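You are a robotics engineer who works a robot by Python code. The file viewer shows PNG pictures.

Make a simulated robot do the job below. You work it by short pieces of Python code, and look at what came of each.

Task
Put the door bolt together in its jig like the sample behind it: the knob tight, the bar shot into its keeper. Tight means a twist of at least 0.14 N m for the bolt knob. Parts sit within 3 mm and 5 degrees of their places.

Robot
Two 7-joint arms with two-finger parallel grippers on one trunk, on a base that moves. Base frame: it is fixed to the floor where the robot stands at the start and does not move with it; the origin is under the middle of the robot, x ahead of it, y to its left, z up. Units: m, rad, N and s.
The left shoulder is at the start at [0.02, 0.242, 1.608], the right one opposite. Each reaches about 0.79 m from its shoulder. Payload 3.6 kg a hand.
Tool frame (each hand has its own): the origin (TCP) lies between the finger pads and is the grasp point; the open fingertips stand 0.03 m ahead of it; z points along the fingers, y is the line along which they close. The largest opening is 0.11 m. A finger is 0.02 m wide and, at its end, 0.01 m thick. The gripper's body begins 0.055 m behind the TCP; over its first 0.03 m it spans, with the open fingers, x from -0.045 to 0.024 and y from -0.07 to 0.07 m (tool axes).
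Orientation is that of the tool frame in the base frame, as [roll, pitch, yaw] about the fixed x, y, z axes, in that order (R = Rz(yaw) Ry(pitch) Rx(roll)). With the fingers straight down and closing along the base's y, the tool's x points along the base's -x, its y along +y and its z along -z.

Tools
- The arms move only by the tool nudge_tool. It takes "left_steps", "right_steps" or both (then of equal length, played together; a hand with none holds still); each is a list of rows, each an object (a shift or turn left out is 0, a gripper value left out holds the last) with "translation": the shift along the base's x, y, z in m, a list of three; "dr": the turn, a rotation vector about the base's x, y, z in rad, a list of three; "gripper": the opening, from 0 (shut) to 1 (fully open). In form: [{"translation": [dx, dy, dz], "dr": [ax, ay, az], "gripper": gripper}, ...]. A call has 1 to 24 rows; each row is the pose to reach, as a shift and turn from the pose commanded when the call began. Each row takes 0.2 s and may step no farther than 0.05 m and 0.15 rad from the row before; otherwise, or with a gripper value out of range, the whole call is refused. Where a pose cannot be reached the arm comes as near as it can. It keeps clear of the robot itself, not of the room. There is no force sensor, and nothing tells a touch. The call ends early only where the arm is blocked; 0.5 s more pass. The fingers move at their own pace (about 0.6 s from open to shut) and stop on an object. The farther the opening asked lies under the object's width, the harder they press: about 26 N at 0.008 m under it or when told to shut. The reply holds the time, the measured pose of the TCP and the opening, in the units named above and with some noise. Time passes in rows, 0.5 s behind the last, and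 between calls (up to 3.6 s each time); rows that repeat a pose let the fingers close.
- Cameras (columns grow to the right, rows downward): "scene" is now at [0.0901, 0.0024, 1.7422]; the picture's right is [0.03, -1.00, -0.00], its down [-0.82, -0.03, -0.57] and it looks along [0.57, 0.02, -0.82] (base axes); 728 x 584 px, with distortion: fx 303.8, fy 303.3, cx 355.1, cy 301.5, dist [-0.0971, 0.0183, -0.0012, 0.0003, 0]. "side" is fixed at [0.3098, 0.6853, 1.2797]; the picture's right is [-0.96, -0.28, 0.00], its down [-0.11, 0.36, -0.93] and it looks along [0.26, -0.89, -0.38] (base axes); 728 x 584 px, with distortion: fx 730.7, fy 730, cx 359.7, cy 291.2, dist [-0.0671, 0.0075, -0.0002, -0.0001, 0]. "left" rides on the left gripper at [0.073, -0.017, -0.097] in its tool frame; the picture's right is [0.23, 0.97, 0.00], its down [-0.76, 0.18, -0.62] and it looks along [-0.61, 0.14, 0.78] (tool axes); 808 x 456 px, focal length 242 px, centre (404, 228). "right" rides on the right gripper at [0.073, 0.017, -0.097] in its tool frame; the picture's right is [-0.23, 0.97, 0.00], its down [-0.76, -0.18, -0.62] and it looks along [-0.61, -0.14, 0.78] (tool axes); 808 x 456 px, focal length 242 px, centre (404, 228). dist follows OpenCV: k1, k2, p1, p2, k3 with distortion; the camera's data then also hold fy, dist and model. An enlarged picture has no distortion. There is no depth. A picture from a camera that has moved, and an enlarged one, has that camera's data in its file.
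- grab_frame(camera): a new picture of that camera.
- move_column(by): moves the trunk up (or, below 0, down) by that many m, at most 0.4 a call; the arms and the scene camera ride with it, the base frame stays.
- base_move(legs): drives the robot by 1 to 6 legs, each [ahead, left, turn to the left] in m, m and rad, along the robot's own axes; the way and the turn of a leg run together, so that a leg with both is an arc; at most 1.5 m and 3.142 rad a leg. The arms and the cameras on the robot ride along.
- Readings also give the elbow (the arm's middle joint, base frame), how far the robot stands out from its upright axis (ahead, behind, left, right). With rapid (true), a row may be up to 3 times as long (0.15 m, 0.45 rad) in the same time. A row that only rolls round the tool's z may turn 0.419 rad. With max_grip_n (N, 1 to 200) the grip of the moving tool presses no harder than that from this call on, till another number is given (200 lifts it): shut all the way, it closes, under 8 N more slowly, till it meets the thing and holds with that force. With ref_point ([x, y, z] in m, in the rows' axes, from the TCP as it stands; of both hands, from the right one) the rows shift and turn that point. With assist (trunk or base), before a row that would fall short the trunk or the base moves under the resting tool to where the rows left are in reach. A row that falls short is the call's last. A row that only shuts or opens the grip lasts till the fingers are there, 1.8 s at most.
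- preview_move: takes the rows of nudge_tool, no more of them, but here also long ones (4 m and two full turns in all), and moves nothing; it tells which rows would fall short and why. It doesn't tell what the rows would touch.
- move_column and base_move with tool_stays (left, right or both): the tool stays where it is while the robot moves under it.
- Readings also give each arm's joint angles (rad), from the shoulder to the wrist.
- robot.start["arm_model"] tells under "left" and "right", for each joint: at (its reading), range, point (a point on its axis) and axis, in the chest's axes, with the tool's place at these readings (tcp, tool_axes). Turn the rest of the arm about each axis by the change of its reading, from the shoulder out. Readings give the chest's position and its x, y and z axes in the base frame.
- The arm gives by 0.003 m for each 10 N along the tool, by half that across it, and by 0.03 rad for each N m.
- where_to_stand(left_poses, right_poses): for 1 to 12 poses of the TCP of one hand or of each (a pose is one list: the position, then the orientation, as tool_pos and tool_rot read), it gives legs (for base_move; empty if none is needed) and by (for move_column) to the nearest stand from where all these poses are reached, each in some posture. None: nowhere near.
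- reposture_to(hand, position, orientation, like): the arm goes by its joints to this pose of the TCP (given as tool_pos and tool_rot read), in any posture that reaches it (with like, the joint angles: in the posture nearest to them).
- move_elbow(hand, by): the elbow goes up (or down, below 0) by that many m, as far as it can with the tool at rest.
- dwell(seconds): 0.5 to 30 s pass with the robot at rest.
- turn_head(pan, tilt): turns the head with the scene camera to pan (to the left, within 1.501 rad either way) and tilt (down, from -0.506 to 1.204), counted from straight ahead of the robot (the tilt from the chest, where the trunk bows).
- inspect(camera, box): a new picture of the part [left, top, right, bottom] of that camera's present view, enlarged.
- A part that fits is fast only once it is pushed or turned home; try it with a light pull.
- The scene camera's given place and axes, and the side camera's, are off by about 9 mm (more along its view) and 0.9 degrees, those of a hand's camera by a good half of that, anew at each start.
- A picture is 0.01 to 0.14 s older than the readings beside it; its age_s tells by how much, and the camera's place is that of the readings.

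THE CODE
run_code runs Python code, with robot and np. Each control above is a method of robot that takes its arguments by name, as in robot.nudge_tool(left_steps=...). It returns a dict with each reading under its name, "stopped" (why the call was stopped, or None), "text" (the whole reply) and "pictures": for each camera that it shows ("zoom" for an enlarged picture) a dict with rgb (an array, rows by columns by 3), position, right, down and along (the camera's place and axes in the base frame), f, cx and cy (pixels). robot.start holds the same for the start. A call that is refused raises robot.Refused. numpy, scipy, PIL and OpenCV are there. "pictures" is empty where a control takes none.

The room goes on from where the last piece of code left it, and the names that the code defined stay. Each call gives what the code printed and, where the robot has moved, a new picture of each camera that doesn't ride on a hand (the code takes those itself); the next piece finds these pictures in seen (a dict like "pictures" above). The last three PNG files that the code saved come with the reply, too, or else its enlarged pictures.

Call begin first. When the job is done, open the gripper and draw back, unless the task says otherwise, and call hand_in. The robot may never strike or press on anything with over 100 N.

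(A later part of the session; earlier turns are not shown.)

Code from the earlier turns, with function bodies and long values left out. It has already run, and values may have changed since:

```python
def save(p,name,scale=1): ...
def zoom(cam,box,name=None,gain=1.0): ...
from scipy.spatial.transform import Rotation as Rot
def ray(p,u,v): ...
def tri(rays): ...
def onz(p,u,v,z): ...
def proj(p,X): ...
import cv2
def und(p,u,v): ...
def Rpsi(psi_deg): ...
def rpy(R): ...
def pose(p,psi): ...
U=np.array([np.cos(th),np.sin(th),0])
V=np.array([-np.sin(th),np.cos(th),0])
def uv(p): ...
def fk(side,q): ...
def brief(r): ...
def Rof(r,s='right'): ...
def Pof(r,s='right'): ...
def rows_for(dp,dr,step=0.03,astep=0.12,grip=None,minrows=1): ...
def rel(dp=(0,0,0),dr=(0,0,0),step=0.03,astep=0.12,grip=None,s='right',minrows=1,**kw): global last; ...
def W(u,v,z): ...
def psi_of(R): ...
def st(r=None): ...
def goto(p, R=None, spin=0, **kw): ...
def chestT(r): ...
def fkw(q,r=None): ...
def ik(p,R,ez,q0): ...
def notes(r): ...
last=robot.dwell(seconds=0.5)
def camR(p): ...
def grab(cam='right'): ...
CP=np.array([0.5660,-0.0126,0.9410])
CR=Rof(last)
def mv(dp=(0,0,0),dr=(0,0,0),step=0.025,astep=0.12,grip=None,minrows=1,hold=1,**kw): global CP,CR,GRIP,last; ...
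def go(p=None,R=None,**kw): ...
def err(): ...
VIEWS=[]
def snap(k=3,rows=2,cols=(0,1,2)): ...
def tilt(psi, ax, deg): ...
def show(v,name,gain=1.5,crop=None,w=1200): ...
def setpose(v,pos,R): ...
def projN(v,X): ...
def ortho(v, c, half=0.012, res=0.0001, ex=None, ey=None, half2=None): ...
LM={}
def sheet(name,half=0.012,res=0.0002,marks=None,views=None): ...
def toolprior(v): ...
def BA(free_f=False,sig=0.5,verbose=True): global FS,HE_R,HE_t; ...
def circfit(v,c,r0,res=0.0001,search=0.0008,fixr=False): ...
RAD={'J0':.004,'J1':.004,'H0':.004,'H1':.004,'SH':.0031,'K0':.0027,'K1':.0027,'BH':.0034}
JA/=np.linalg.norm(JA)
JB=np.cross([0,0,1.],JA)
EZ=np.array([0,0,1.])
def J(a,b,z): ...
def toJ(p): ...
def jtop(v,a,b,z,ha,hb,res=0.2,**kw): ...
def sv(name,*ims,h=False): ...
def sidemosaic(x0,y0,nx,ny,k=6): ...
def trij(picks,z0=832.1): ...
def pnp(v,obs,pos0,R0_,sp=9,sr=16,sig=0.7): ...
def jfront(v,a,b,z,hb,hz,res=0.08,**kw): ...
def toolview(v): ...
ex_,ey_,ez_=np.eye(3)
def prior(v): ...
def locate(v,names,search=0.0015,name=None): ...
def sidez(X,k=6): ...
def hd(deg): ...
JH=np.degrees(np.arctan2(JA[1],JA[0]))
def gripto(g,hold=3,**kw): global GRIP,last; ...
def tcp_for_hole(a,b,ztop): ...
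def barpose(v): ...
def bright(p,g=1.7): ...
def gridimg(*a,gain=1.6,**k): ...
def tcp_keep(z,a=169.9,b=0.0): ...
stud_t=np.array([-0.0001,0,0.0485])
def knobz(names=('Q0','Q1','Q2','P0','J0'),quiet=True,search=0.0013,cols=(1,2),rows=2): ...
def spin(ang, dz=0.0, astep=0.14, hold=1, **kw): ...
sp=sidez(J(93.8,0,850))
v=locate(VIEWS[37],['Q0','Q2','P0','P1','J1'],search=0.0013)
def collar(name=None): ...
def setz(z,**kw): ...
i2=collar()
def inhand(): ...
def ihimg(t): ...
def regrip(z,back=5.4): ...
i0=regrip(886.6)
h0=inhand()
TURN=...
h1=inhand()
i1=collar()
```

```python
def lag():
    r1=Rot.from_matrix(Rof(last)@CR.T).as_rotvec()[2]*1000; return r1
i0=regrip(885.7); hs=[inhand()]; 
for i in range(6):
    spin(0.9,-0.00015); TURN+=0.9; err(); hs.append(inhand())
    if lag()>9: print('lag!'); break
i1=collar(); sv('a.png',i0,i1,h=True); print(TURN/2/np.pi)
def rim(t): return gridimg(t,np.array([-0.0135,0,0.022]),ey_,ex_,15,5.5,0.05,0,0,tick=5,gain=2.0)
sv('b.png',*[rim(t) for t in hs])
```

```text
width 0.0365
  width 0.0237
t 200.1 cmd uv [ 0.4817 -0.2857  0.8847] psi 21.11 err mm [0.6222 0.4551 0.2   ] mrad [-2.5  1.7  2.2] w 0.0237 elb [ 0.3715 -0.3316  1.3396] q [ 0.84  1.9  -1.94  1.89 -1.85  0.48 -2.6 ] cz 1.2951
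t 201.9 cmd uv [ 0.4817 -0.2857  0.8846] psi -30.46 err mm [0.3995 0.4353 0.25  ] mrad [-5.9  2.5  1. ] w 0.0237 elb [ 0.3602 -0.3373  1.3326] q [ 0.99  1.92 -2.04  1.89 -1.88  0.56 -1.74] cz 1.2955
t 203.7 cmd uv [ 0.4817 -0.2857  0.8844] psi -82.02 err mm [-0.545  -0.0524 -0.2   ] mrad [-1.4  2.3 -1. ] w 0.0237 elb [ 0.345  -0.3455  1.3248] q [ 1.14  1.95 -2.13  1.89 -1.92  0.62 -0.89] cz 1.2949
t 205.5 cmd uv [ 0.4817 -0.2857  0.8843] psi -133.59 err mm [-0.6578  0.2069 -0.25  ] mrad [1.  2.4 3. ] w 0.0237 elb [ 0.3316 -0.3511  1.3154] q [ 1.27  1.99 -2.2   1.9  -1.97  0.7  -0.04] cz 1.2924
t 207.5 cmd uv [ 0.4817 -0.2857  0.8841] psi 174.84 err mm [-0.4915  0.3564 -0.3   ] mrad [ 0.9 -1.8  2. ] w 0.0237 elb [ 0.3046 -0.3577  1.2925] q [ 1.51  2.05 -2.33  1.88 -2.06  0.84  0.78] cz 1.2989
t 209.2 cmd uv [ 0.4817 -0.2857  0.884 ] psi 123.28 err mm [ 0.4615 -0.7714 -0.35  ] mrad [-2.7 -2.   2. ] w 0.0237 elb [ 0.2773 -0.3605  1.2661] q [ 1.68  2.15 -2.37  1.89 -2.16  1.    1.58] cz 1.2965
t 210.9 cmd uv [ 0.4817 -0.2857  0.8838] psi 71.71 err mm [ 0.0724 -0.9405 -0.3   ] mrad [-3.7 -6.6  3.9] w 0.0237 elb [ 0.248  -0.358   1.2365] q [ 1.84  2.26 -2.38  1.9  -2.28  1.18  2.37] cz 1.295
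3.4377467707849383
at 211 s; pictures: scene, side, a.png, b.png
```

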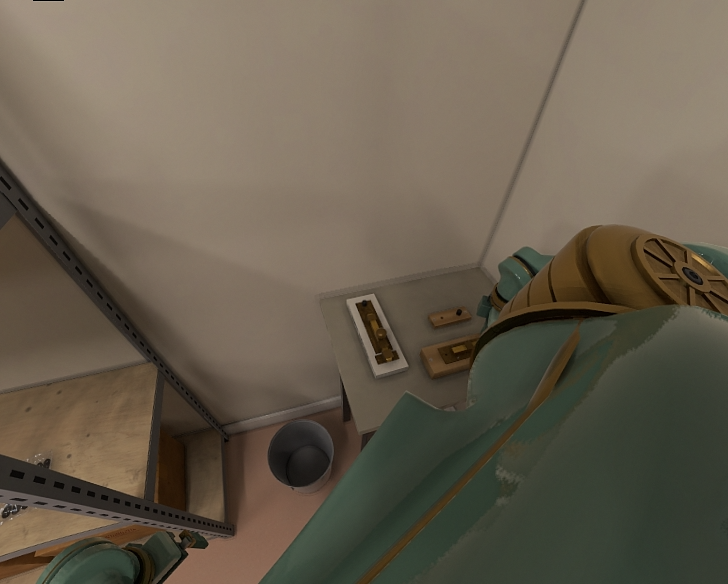

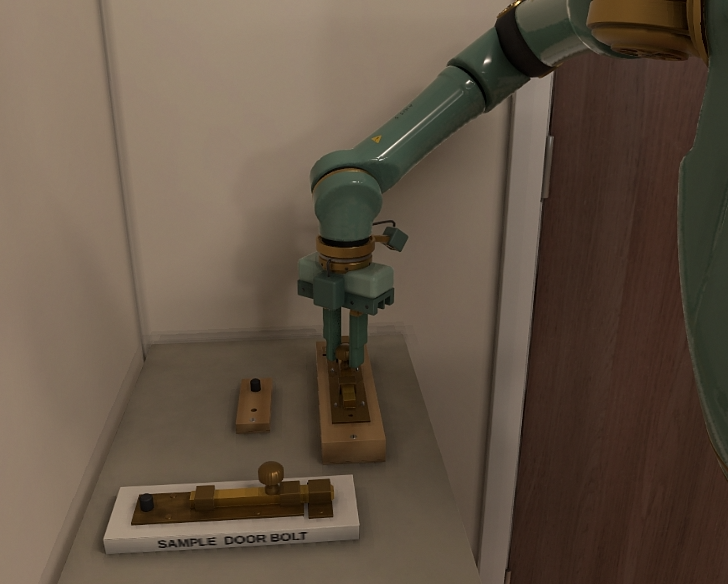

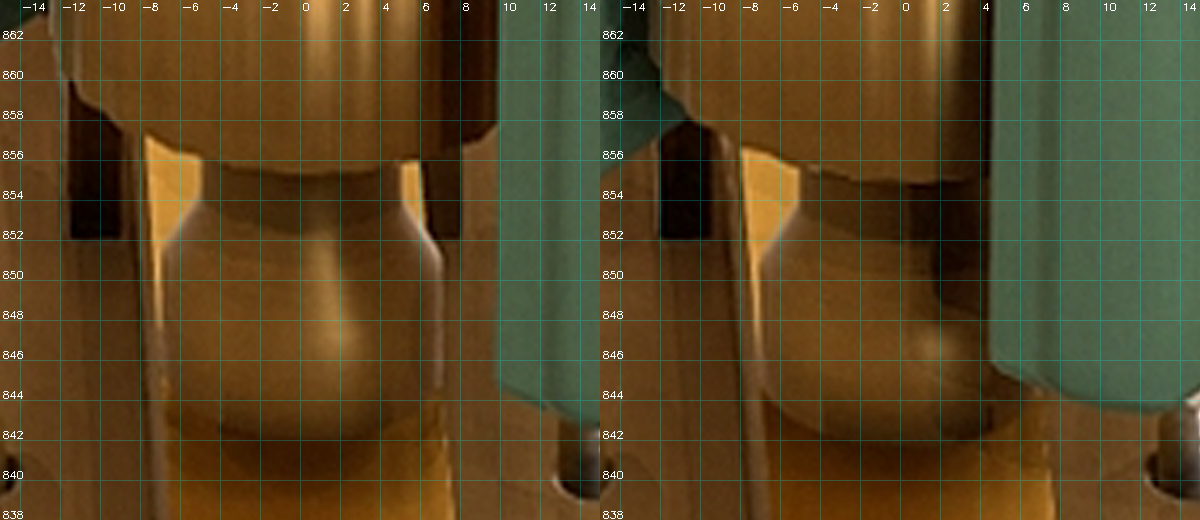

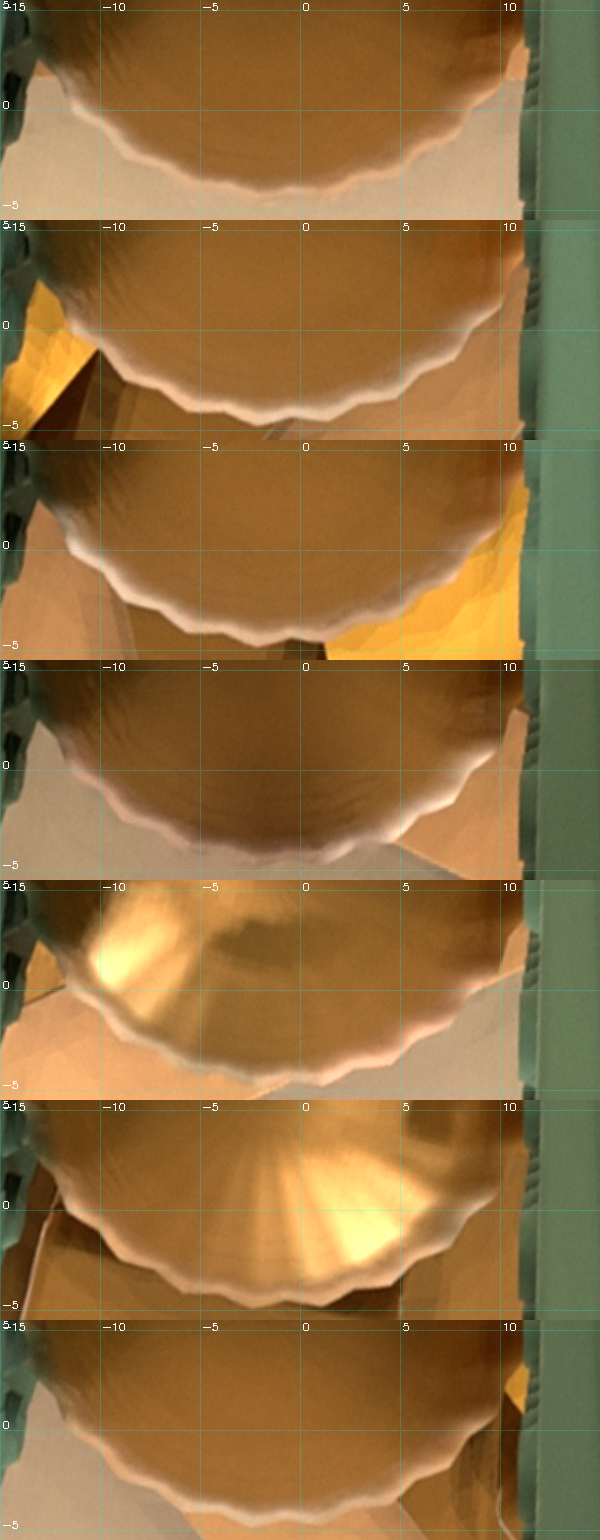

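```python
i0=regrip(885.3); setz(883.3); hs=[inhand()]; L=[]
for i in range(7):
    spin(0.39,-0.00005,astep=0.1); TURN+=0.39; err(); hs.append(inhand()); L.append(lag())
    if lag()>9: print('lag!'); break
i1=collar(); sv('a.png',i0,i1,h=True); print(TURN/2/np.pi,L)
sv('b.png',*[rim(t) for t in hs])
```

```text
width 0.0368
  width 0.0239
t 217.8 cmd uv [ 0.4817 -0.2857  0.8843] psi 21.11 err mm [ 0.625  -0.0834  0.5   ] mrad [-3.4  1.3  3.2] w 0.0239 elb [ 0.3685 -0.3332  1.3398] q [ 0.88  1.89 -1.97  1.88 -1.85  0.49 -2.62] cz 1.2985
t 219.4 cmd uv [ 0.4817 -0.2857  0.8832] psi -1.24 err mm [ 0.3656 -0.1962  1.45  ] mrad [-3.6 -1.1  6. ] w 0.0239 elb [ 0.3669 -0.334   1.3391] q [ 0.91  1.9  -1.99  1.88 -1.87  0.51 -2.22] cz 1.2985
t 220.6 cmd uv [ 0.4817 -0.2857  0.8832] psi -23.58 err mm [0.6222 0.4551 2.7   ] mrad [-1.7 -1.1  2. ] w 0.0239 elb [ 0.3608 -0.3401  1.3332] q [ 0.98  1.91 -2.03  1.89 -1.88  0.53 -1.86] cz 1.2974
t 221.9 cmd uv [ 0.4817 -0.2857  0.8831] psi -45.93 err mm [0.7321 0.7342 2.55  ] mrad [-2.   2.7 -1. ] w 0.0239 elb [ 0.3534 -0.3417  1.3282] q [ 1.07  1.93 -2.09  1.89 -1.9   0.58 -1.5 ] cz 1.2973
t 223.0 cmd uv [ 0.4817 -0.2857  0.8831] psi -68.27 err mm [0.4897 0.9372 2.5   ] mrad [-2.4  0.1 -0. ] w 0.0239 elb [ 0.3496 -0.3471  1.3269] q [ 1.11  1.94 -2.12  1.89 -1.91  0.6  -1.11] cz 1.2974
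t 224.1 cmd uv [ 0.4817 -0.2857  0.8831] psi -90.62 err mm [0.4333 1.0669 2.55  ] mrad [-1.1  0.3 -1. ] w 0.0239 elb [ 0.3452 -0.3452  1.3224] q [ 1.15  1.94 -2.14  1.89 -1.92  0.62 -0.74] cz 1.2974
t 225.3 cmd uv [ 0.4817 -0.2857  0.883 ] psi -112.96 err mm [ 0.0132 -0.2723  1.6   ] mrad [4.1 1.3 2. ] w 0.0239 elb [ 0.34   -0.3505  1.3193] q [ 1.23  1.96 -2.19  1.88 -1.94  0.65 -0.38] cz 1.2981
t 226.5 cmd uv [ 0.4817 -0.2857  0.883 ] psi -135.31 err mm [ 0.0865 -0.0863  1.65  ] mrad [-0.5 -0.7  5. ] w 0.0239 elb [ 0.3314 -0.3499  1.3122] q [ 1.29  1.98 -2.22  1.89 -1.97  0.7  -0.01] cz 1.2954
3.8722397654258134 [np.float64(5.984440390450117), np.float64(1.9910364653937178), np.float64(-1.018464073759919), np.float64(-0.03492514729205432), np.float64(-1.037985750011465), np.float64(2.0036851460871246), np.float64(4.981998049453742)]
at 226 s; pictures: scene, side, a.png, b.png
```

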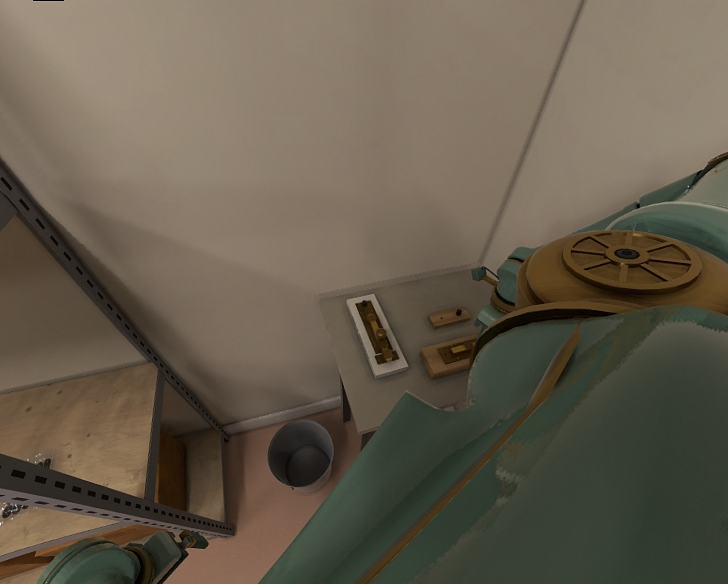

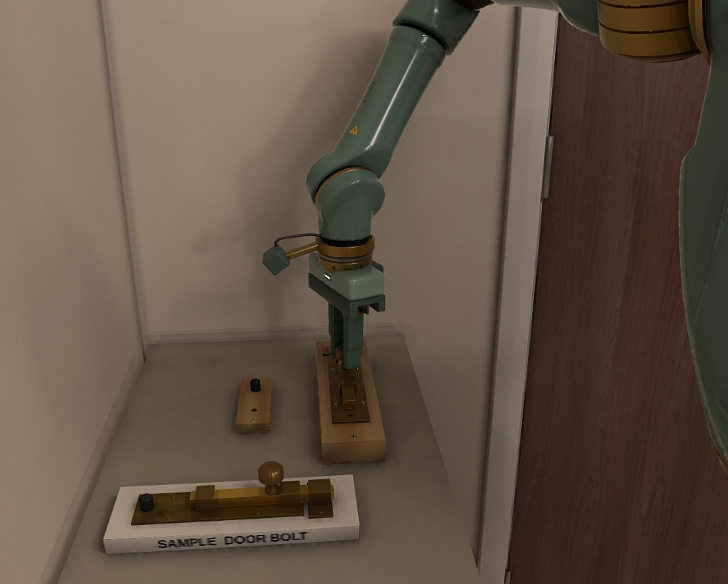

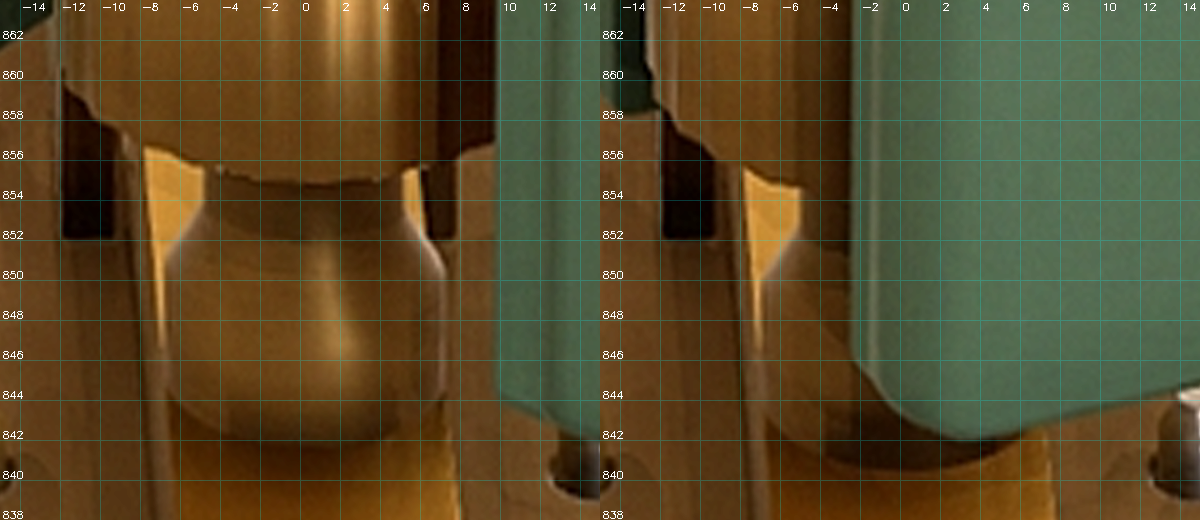

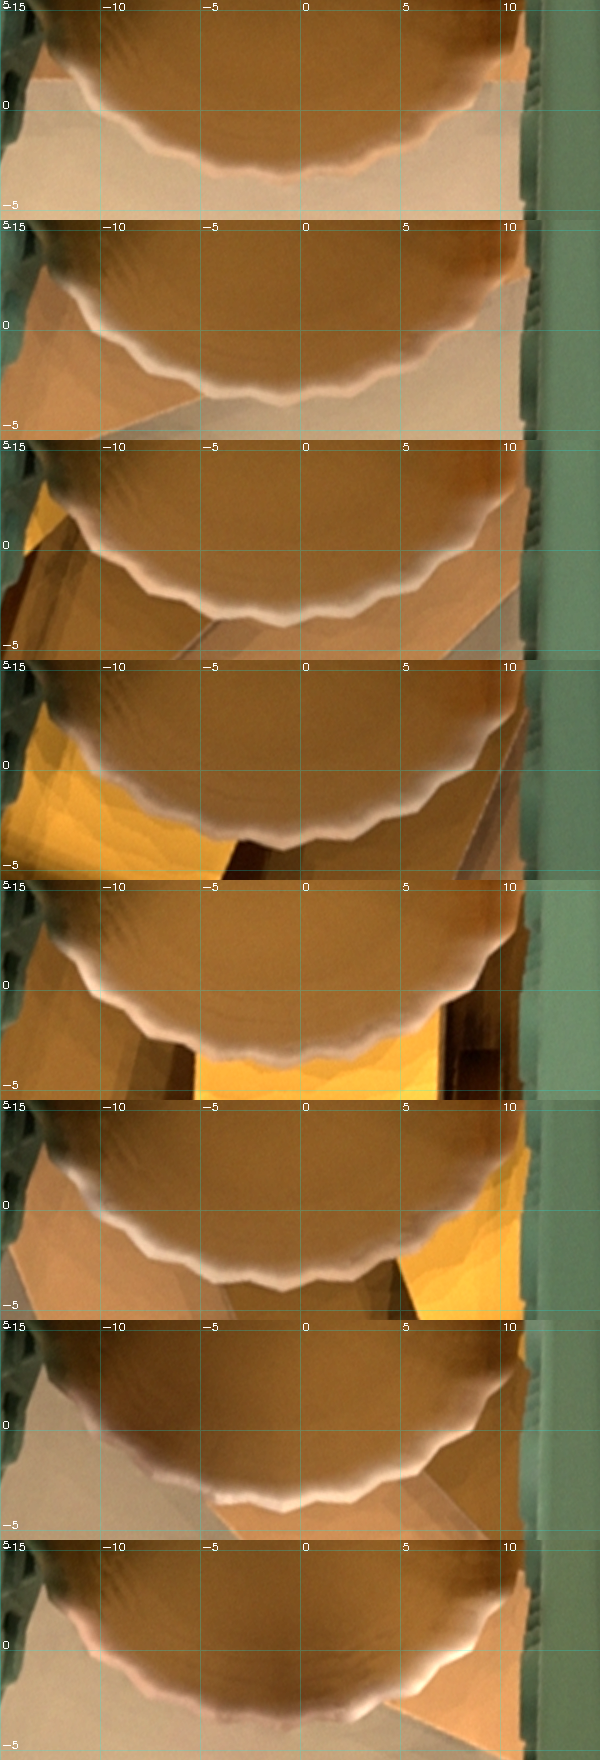

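```python
hs=[hs[-1]]; L=[]
for i in range(4):
    spin(0.39,-0.00003,astep=0.1); TURN+=0.39; err(); hs.append(inhand()); L.append(round(lag(),1))
    if lag()>10: print('lag!'); break
i1=collar('a.png'); print(TURN/2/np.pi,L)
sv('b.png',*[rim(t) for t in hs])
```

```text
t 227.6 cmd uv [ 0.4817 -0.2857  0.8829] psi -157.65 err mm [-0.8101  0.9118  1.78  ] mrad [-0.5 -2.8  5. ] w 0.0239 elb [ 0.3203 -0.3518  1.3064] q [ 1.38  2.01 -2.27  1.89 -2.01  0.75  0.36] cz 1.2979
t 228.8 cmd uv [ 0.4817 -0.2857  0.8829] psi 180.00 err mm [0.4192 0.2126 0.21  ] mrad [-0.4 -3.   6. ] w 0.0238 elb [ 0.3101 -0.3572  1.3005] q [ 1.47  2.04 -2.31  1.88 -2.05  0.8   0.71] cz 1.2987
t 229.9 cmd uv [ 0.4817 -0.2857  0.8829] psi 157.65 err mm [ 0.3826  0.1196 -0.26  ] mrad [ 0.8 -8.4 10. ] w 0.0239 elb [ 0.3004 -0.3574  1.2883] q [ 1.55  2.07 -2.34  1.89 -2.09  0.87  1.06] cz 1.2988
lag!
4.058451048843331 [np.float64(5.0), np.float64(6.0), np.float64(10.0)]
at 230 s; pictures: scene, side, a.png, b.png
```

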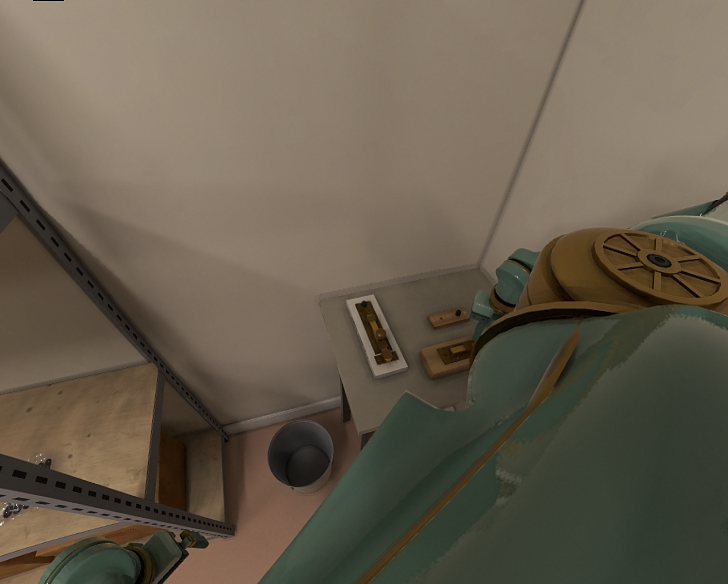

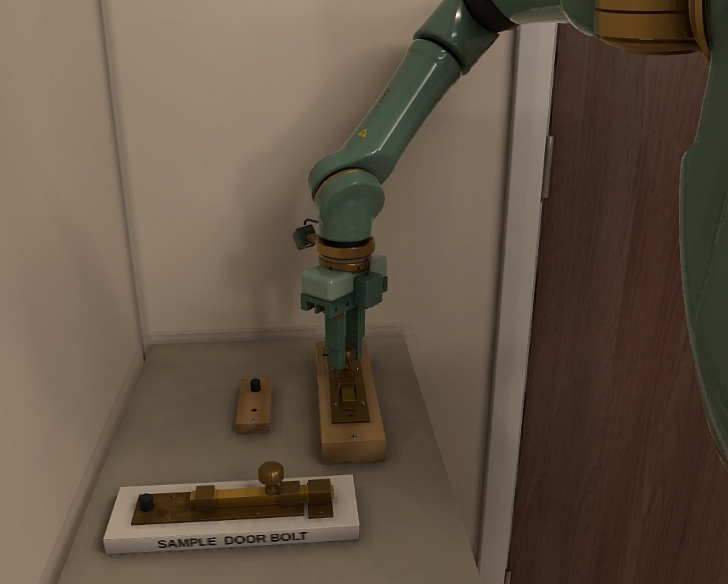

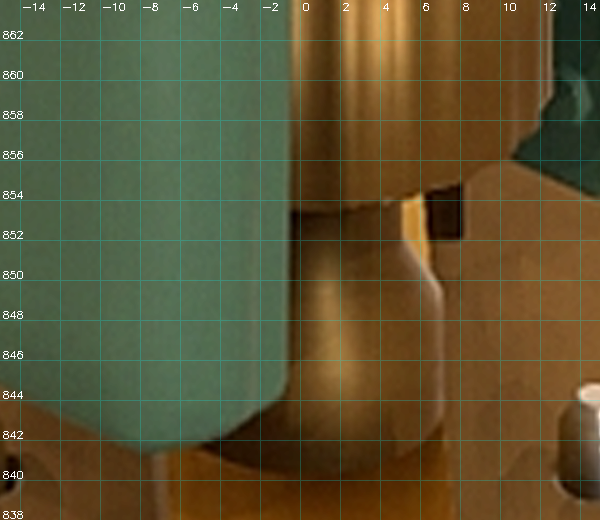

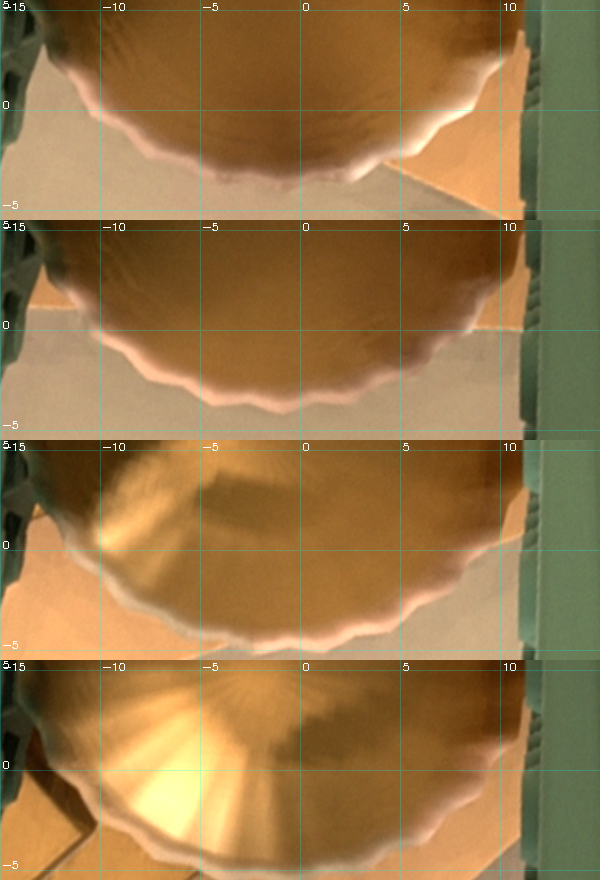

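```python
spin(0.39,0,astep=0.06,hold=2); err(); ha=inhand()
va=snap(); 
gripto(0.30); last=robot.dwell(seconds=0.5); err(); vb=snap()
def yawdiff(va,vb,z=0.832):
    # rotation of the jig as seen in the tool frame, from the same assumed camera pose
    prior(va); t=dict(vb); setpose(t,va['position'],camR(va))
    out=[]
    for n in ['P0','P1','Q0','Q1','Q2','Q3','J0','J1','H0','H1']:
        q=projN(va,LM[n]); 
        if not(40<q[0]<2380 and 40<q[1]<870): continue
        A=cv2.cvtColor(ortho(va,LM[n],0.007,0.0001),cv2.COLOR_RGB2GRAY).astype(np.float32); B=cv2.cvtColor(ortho(t,LM[n],0.007,0.0001),cv2.COLOR_RGB2GRAY).astype(np.float32)
        col=ortho(va,LM[n],0.007,0.0001).astype(int); colb=ortho(t,LM[n],0.007,0.0001).astype(int)
        if (col[...,1]>col[...,0]+3).mean()>0.02 or (colb[...,1]>colb[...,0]+3).mean()>0.02: continue
        try: cc,M=cv2.findTransformECC(A,B,np.eye(2,3,dtype=np.float32),cv2.MOTION_TRANSLATION,(3,100,1e-6),None,5)
        except Exception as e: continue
        d=(-V*M[0,2]-U*M[1,2])*0.0001; out.append((n,toJ(LM[n])[:2],np.array([d@JA,d@JB])*1000,cc)); print(n,out[-1][1],out[-1][2],round(cc,3))
    return out
o=yawdiff(va,vb); show(va,'a.png'); sv('b.png',rim(hs[-1]),rim(ha)); collar('c.png')
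```

```text
t 232.0 cmd uv [ 0.4817 -0.2857  0.8829] psi 135.31 err mm [ 1.4624 -0.4133  0.34  ] mrad [ 0.9 -1.4  7. ] w 0.0239 elb [ 0.285  -0.36    1.2756] q [ 1.64  2.12 -2.36  1.88 -2.13  0.95  1.39] cz 1.2956
view 38 tile 726.1 -404.0 228.0 (456, 808, 3)
  width 0.0327
t 233.4 cmd uv [ 0.4817 -0.2857  0.8829] psi 135.31 err mm [ 1.7415 -0.5232 -0.06  ] mrad [ 0.9 -1.4 -0. ] w 0.0327 elb [ 0.285  -0.36    1.2756] q [ 1.64  2.12 -2.37  1.88 -2.13  0.95  1.4 ] cz 1.2956
view 39 tile 726.1 -404.0 228.0 (456, 808, 3)
P0 [169.9 -20. ] [0.4091 0.5971] 0.972
Q0 [ 23.1 -16. ] [ 0.4445 -1.0189] 0.982
Q3 [108.2  16. ] [-0.2529  0.0278] 0.985
H0 [ 31.1262 115.4707] [-1.2227 -0.8773] 0.97
H1 [125.4763 115.2569] [-1.323   0.6932] 0.984
at 233 s; pictures: scene, side, a.png, b.png, c.png
```

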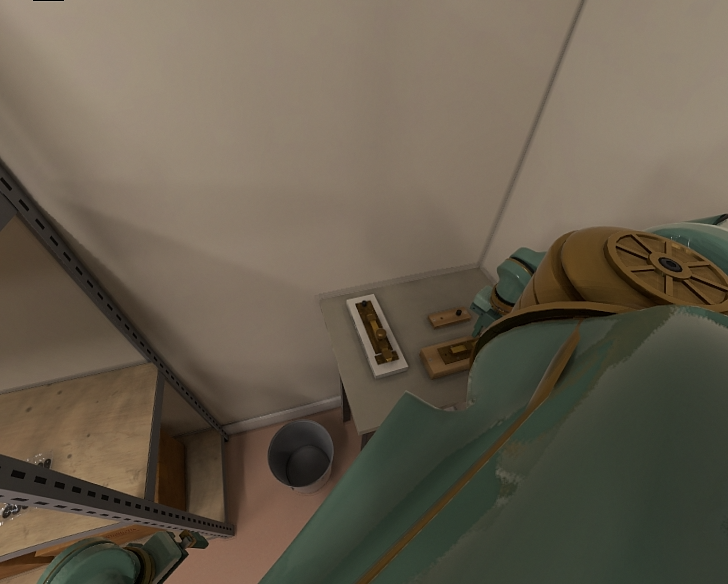

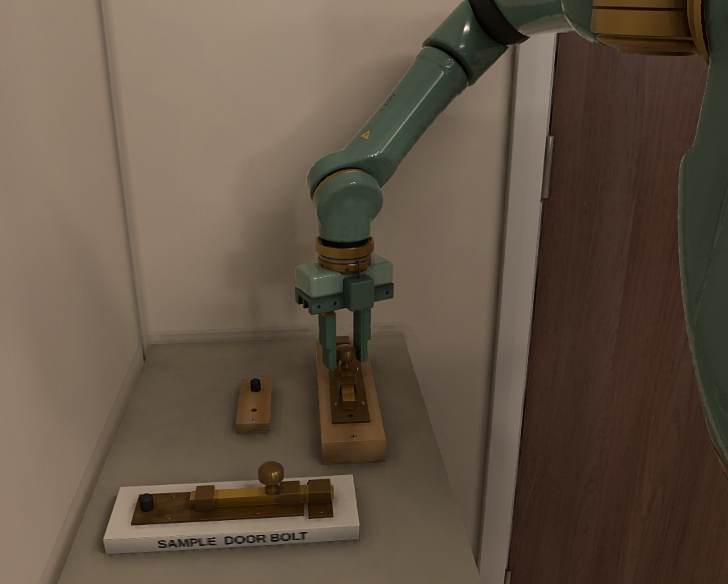

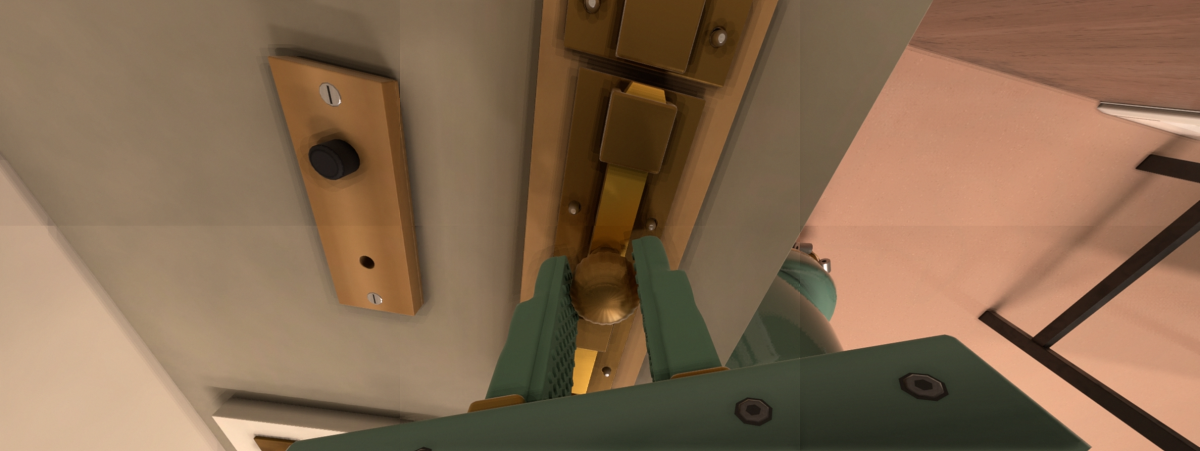

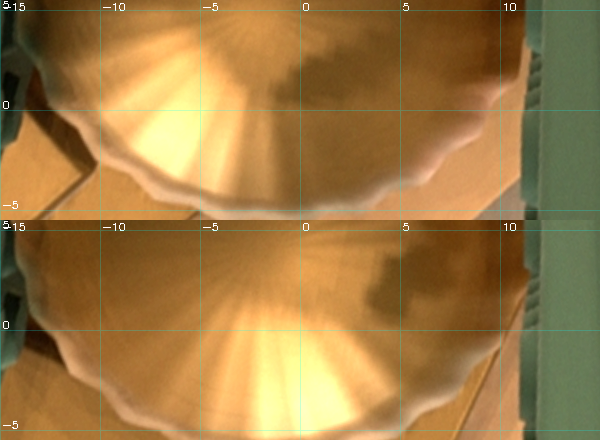

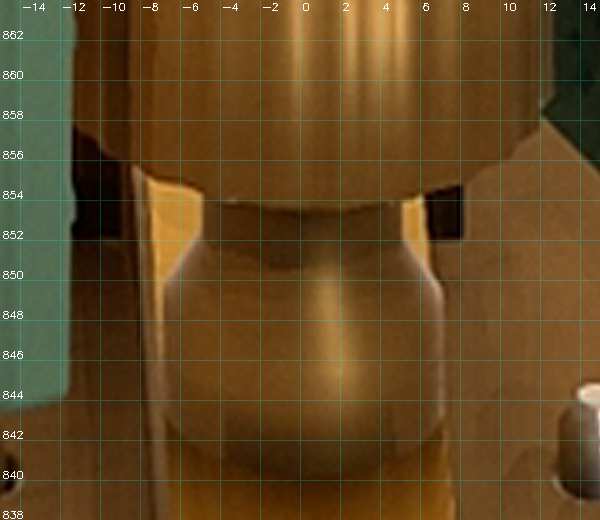

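```python
gripto(0.36); mv(EZ*0.045,step=0.012); err()
RS=Rot.from_rotvec([0,-0.004,0]).as_matrix()@Rpsi(JH)
go(J(60,20,930),215); go(J(40,0,930),RS,hold=2); err()
v=locate(snap(cols=(0,1)),['Q0','Q1','Q2','Q3'],search=0.0015,name='c.png')
SH2,r_,s_=circfit(v,LM['SH'],0.00285,search=0.0012,fixr=True); print('stop hole',toJ(SH2))
sv('a.png',jtop(v,25,0,832.1,45,28,0.1)); 
go(J(103.3,115.4,925),RS,grip=0.26); go(J(103.3,115.4,868),RS,step=0.015,hold=2); err()
v=prior(snap(cols=(1,))); sv('b.png',jtop(v,90,115,813,50,28,0.1))
```

```text
width 0.0396
t 235.6 cmd uv [ 0.4817 -0.2857  0.9279] psi 135.31 err mm [-0.5817 -0.1455 -0.86  ] mrad [ 0.9 -1.4 -0. ] w 0.0396 elb [ 0.2651 -0.3647  1.2968] q [ 1.52  2.19 -2.16  1.98 -2.1   1.06  1.34] cz 1.2956
t 241.5 cmd uv [ 0.4819 -0.2323  0.93  ] psi -68.89 err mm [-0.4513 -0.1373 -1.2   ] mrad [1.1 4.  3.8] w 0.0396 elb [ 0.3398 -0.3436  1.3474] q [ 1.02  2.   -1.89  2.12 -2.08  0.8  -0.95] cz 1.2958
view 40 tile 725.9 404.0 228.0 (456, 808, 3)
   Q0 offset J mm [ 0.46 -0.34  0.  ] score 2.82
   Q1 offset J mm [ 0.49 -0.31  0.  ] score 2.85
   Q2 offset J mm [ 0.21 -1.15  0.  ] score 2.19
   Q3 offset J mm [ 0.86 -0.33  0.  ] score 2.43
  tool J [ 39.6705  -0.1721 928.9896] cmd J [ 40.   0. 930.] rot err mrad (a,b,z) [-4.5  4.3  5.2] res [-0.4 -0.1 -0.2 -0.   3.7  0.8 -0.8 -1. ]
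stop hole [  0.3895   0.5076 832.1462]
t 244.5 cmd uv [ 0.5968 -0.2964  0.868 ] psi -68.89 err mm [-1.192   0.0379  0.3   ] mrad [2.9 4.7 1.8] w 0.0288 elb [ 0.4206 -0.3106  1.2882] q [ 0.98  1.66 -1.89  1.44 -1.47  0.72 -1.52] cz 1.2959
view 41 tile 725.9 404.0 228.0 (456, 808, 3)
at 245 s; pictures: scene, side, c.png, a.png, b.png
```

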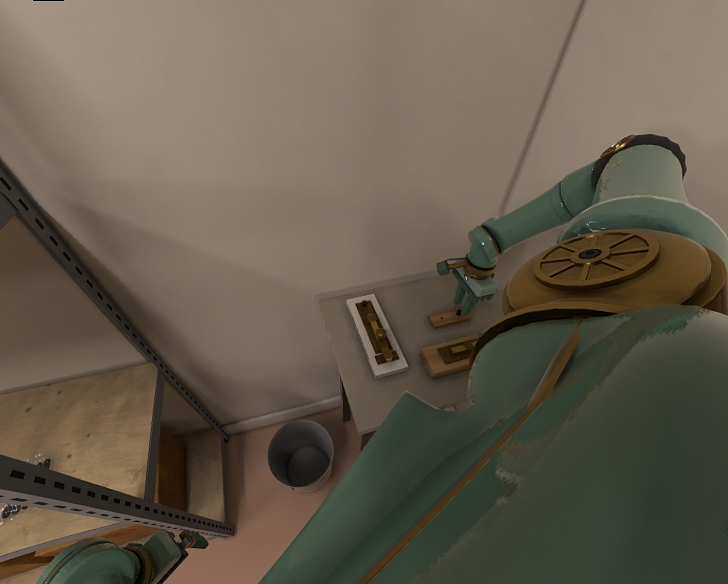

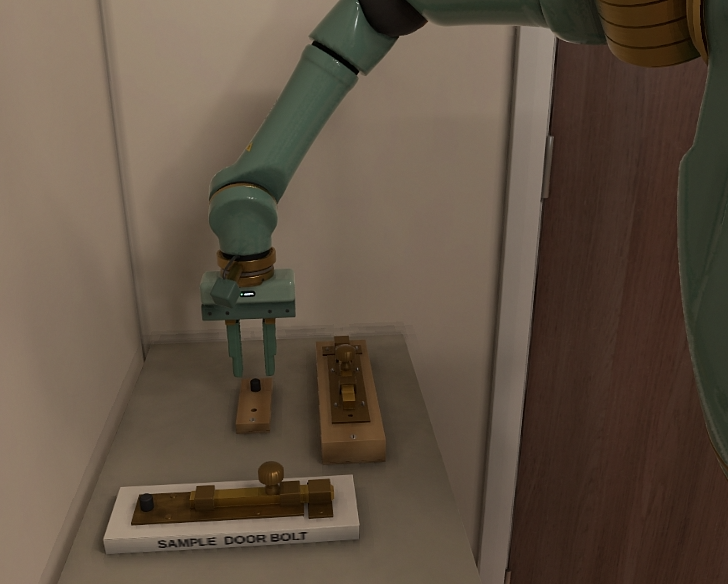

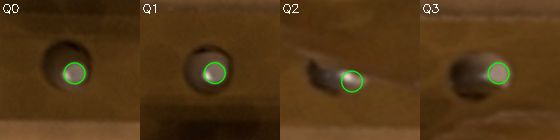

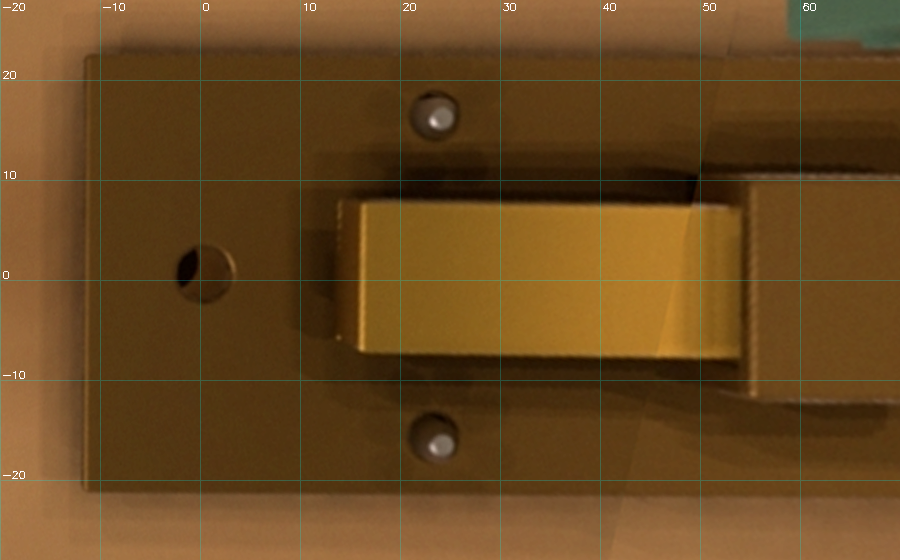

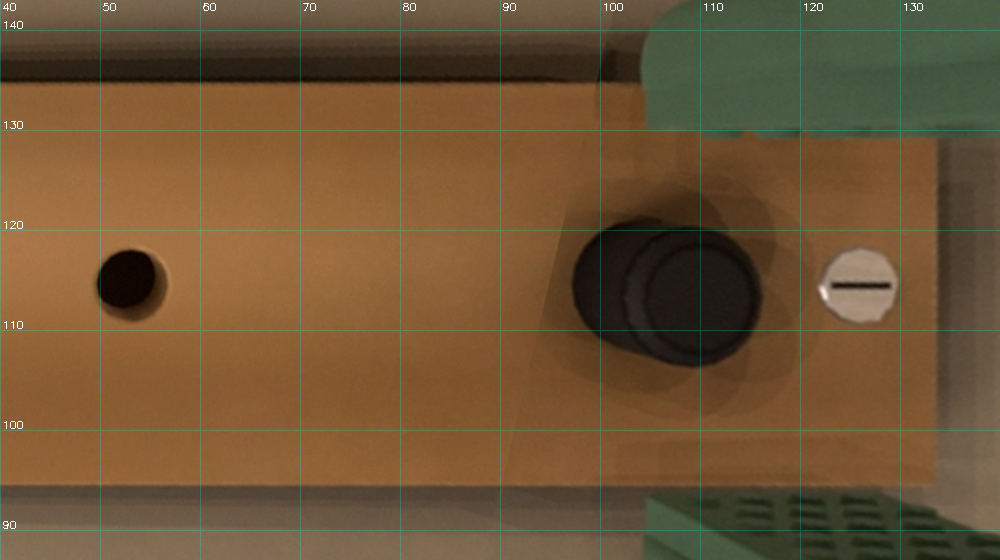

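```python
LM['KH']=J(53.3,115.4,813.0); RAD['KH']=0.0035
v=locate(VIEWS[-1],['H1','KH'],search=0.0015); d=J(103.3,115.35,0)-v['TP']; d[2]=0; print(d)
mv(d*0.8+EZ*(0.8468-CP[2]),step=0.006,hold=2); err()
gripto(0.0); err(); vs0=locate(snap(cols=(1,)),['KH'],search=0.0015)
mv(EZ*0.004,step=0.002,hold=1); err()
if (Pof(last)-CP)[2]>-0.002:
    mv(EZ*0.010,step=0.004); mv(EZ*0.015,hold=2); err()
vs1=locate(snap(cols=(1,)),['KH','H1'],search=0.0015)
sp=sidez(J(103.3,115.4,840)); sv('a.png',jfront(sp,103.3,115.4,838,20,22,0.06,tick=2,gain=2.2))
sv('b.png',*[gridimg(toolview(t_),np.array([0,0,0.0205]),ey_,ex_,16,18,0.07,0,0,tick=2,gain=3.0) for t_ in (vs0,vs1)],h=True)
```

```text
H1 offset J mm [ 0.16 -0.66  0.  ] score 2.50
   KH offset J mm [-0.09 -0.93  0.  ] score 3.39
  tool J [103.628  115.4009 868.0143] cmd J [103.3 115.4 868. ] rot err mrad (a,b,z) [-3.5  4.7  0.9] res [-0.8 -0.2  0.9  0. ]
[-0.0002  0.0003  0.    ]
t 245.8 cmd uv [ 0.5968 -0.2961  0.8468] psi -68.89 err mm [ 0.5583 -0.7914 -1.    ] mrad [2.2 6.6 3.8] w 0.0288 elb [ 0.4312 -0.3038  1.2727] q [ 0.96  1.6  -1.93  1.37 -1.38  0.66 -1.55] cz 1.2959
  width 0.0116
t 246.8 cmd uv [ 0.5968 -0.2961  0.8468] psi -68.89 err mm [ 0.3722 -0.7181 -1.1   ] mrad [2.2 6.6 3.8] w 0.0116 elb [ 0.4312 -0.3038  1.2727] q [ 0.95  1.6  -1.93  1.37 -1.38  0.66 -1.55] cz 1.2959
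view 42 tile 725.9 404.0 228.0 (456, 808, 3)
   KH offset J mm [ 0.18 -0.53  0.  ] score 3.41
  tool J [103.5373 116.0156 846.1184] cmd J [103.0376 115.3593 846.8   ] rot err mrad (a,b,z) [-5.1  4.1  3.3] res [ 0.2 -0.1]
t 247.5 cmd uv [ 0.5968 -0.2961  0.8508] psi -68.89 err mm [ 0.7444 -0.8647 -0.3   ] mrad [2.2 6.6 1.8] w 0.0116 elb [ 0.4287 -0.3     1.2783] q [ 0.96  1.61 -1.92  1.39 -1.4   0.67 -1.54] cz 1.2959
t 249.2 cmd uv [ 0.5968 -0.2961  0.8758] psi -68.89 err mm [ 0.7556  0.5281 -1.1   ] mrad [2.2 6.6 3.8] w 0.0116 elb [ 0.4168 -0.3128  1.2922] q [ 0.97  1.68 -1.86  1.46 -1.49  0.74 -1.52] cz 1.2958
view 43 tile 725.9 404.0 228.0 (456, 808, 3)
   KH offset J mm [-0.24  0.26  0.  ] score 3.34
   H1 offset J mm [-2.22 -0.82  0.  ] score 1.10
  tool J [102.8742 116.3156 878.4848] cmd J [103.0376 115.3593 875.8   ] rot err mrad (a,b,z) [-5.6  4.2  5.1] res [-1.7 -0.6  5.8  1.3]
at 249 s; pictures: scene, side, a.png, b.png
```

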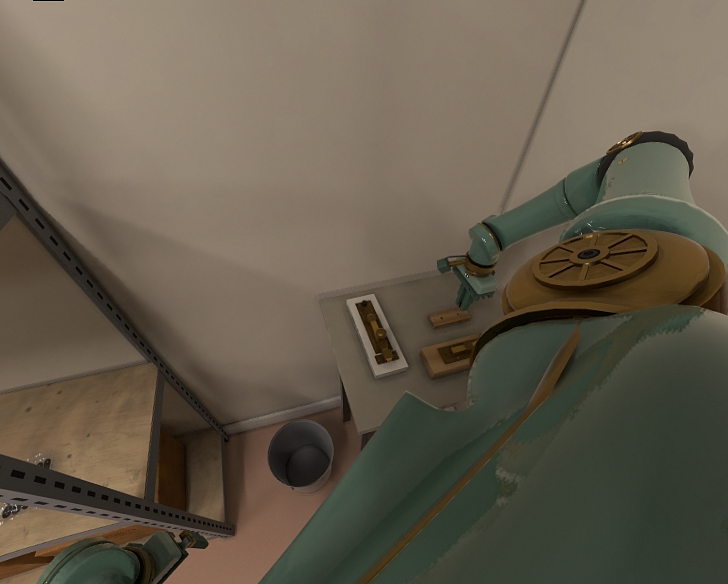

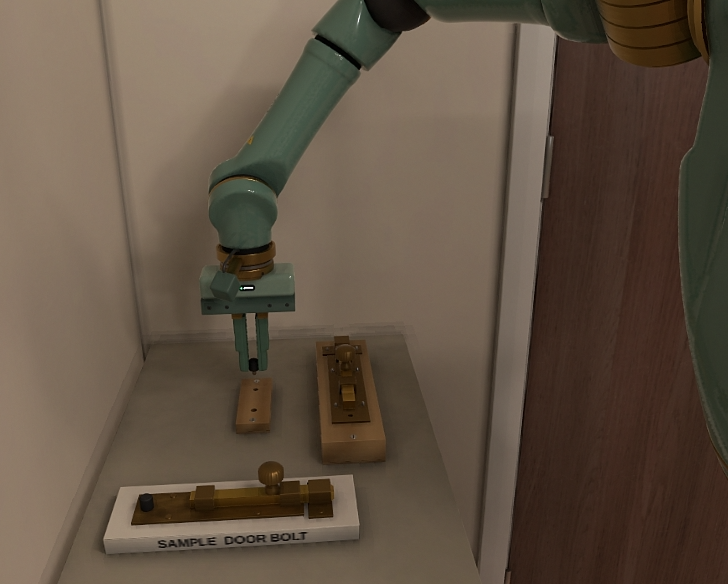

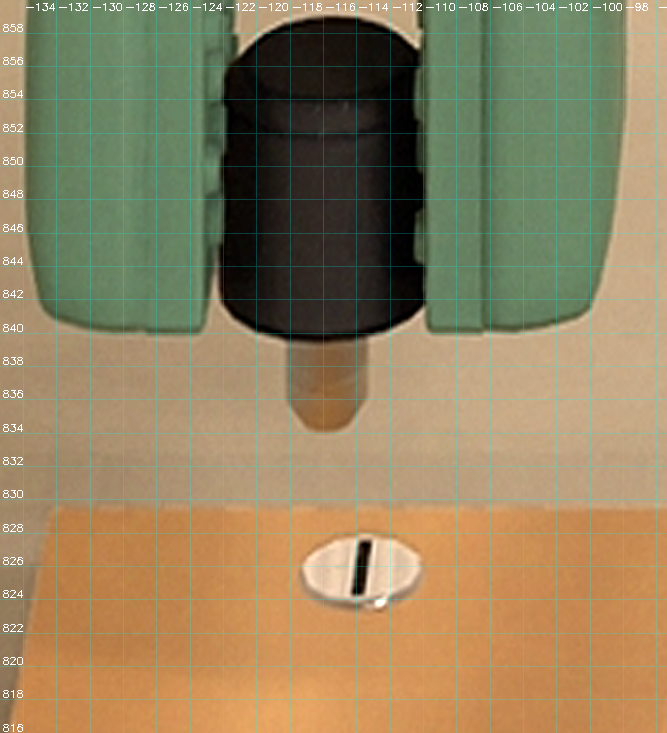

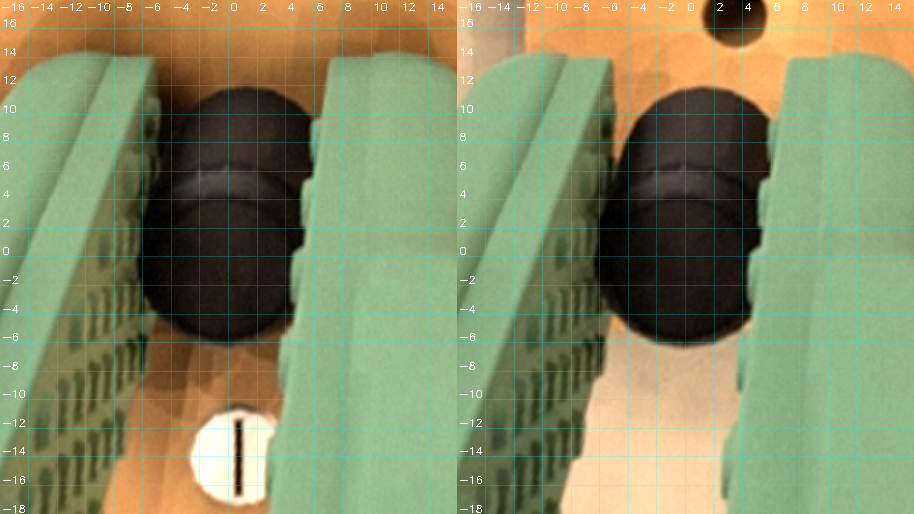

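```python
peg_t=np.array([0.0002,0.0,0.0408])
go(J(103.3,115.4,925)); go(J(0.4,0.5,925)); go(J(0.4,0.3,878),step=0.012,hold=3); err()
v=prior(snap(cols=(1,))); show(v,'a.png',crop=(808,0,1616,912),w=700)
v=locate(v,['J0'],search=0.0015); print('peg tip',toJ(v['TP']+v['TR']@peg_t),v['TR'][:,2])
sv('b.png',jtop(v,0,0,832.1,20,20,0.05,tick=2,gain=2.2))
sp=sidez(J(0,0,840)); sv('c.png',jfront(sp,0.4,0,840,18,16,0.05,tick=2,gain=2.2))
```

```text
t 253.5 cmd uv [ 0.4824 -0.1927  0.878 ] psi -68.89 err mm [ 1.3797  1.5589 -1.6   ] mrad [2.2 6.6 1.8] w 0.0116 elb [ 0.3953 -0.3258  1.3109] q [ 0.98  1.78 -1.95  2.07 -2.27  0.73 -0.62] cz 1.2948
view 44 tile 725.9 404.0 228.0 (456, 808, 3)
   J0 offset J mm [-0.38  0.64  0.  ] score 3.05
  tool J [  0.1257   0.2914 877.3564] cmd J [  0.4   0.3 878. ] rot err mrad (a,b,z) [-4.9  3.1  2.5] res [-0.2  0.2]
peg tip [ -0.1438   0.2421 836.5568] [-0.0017  0.0012 -1.    ]
at 254 s; pictures: scene, side, a.png, b.png, c.png
```

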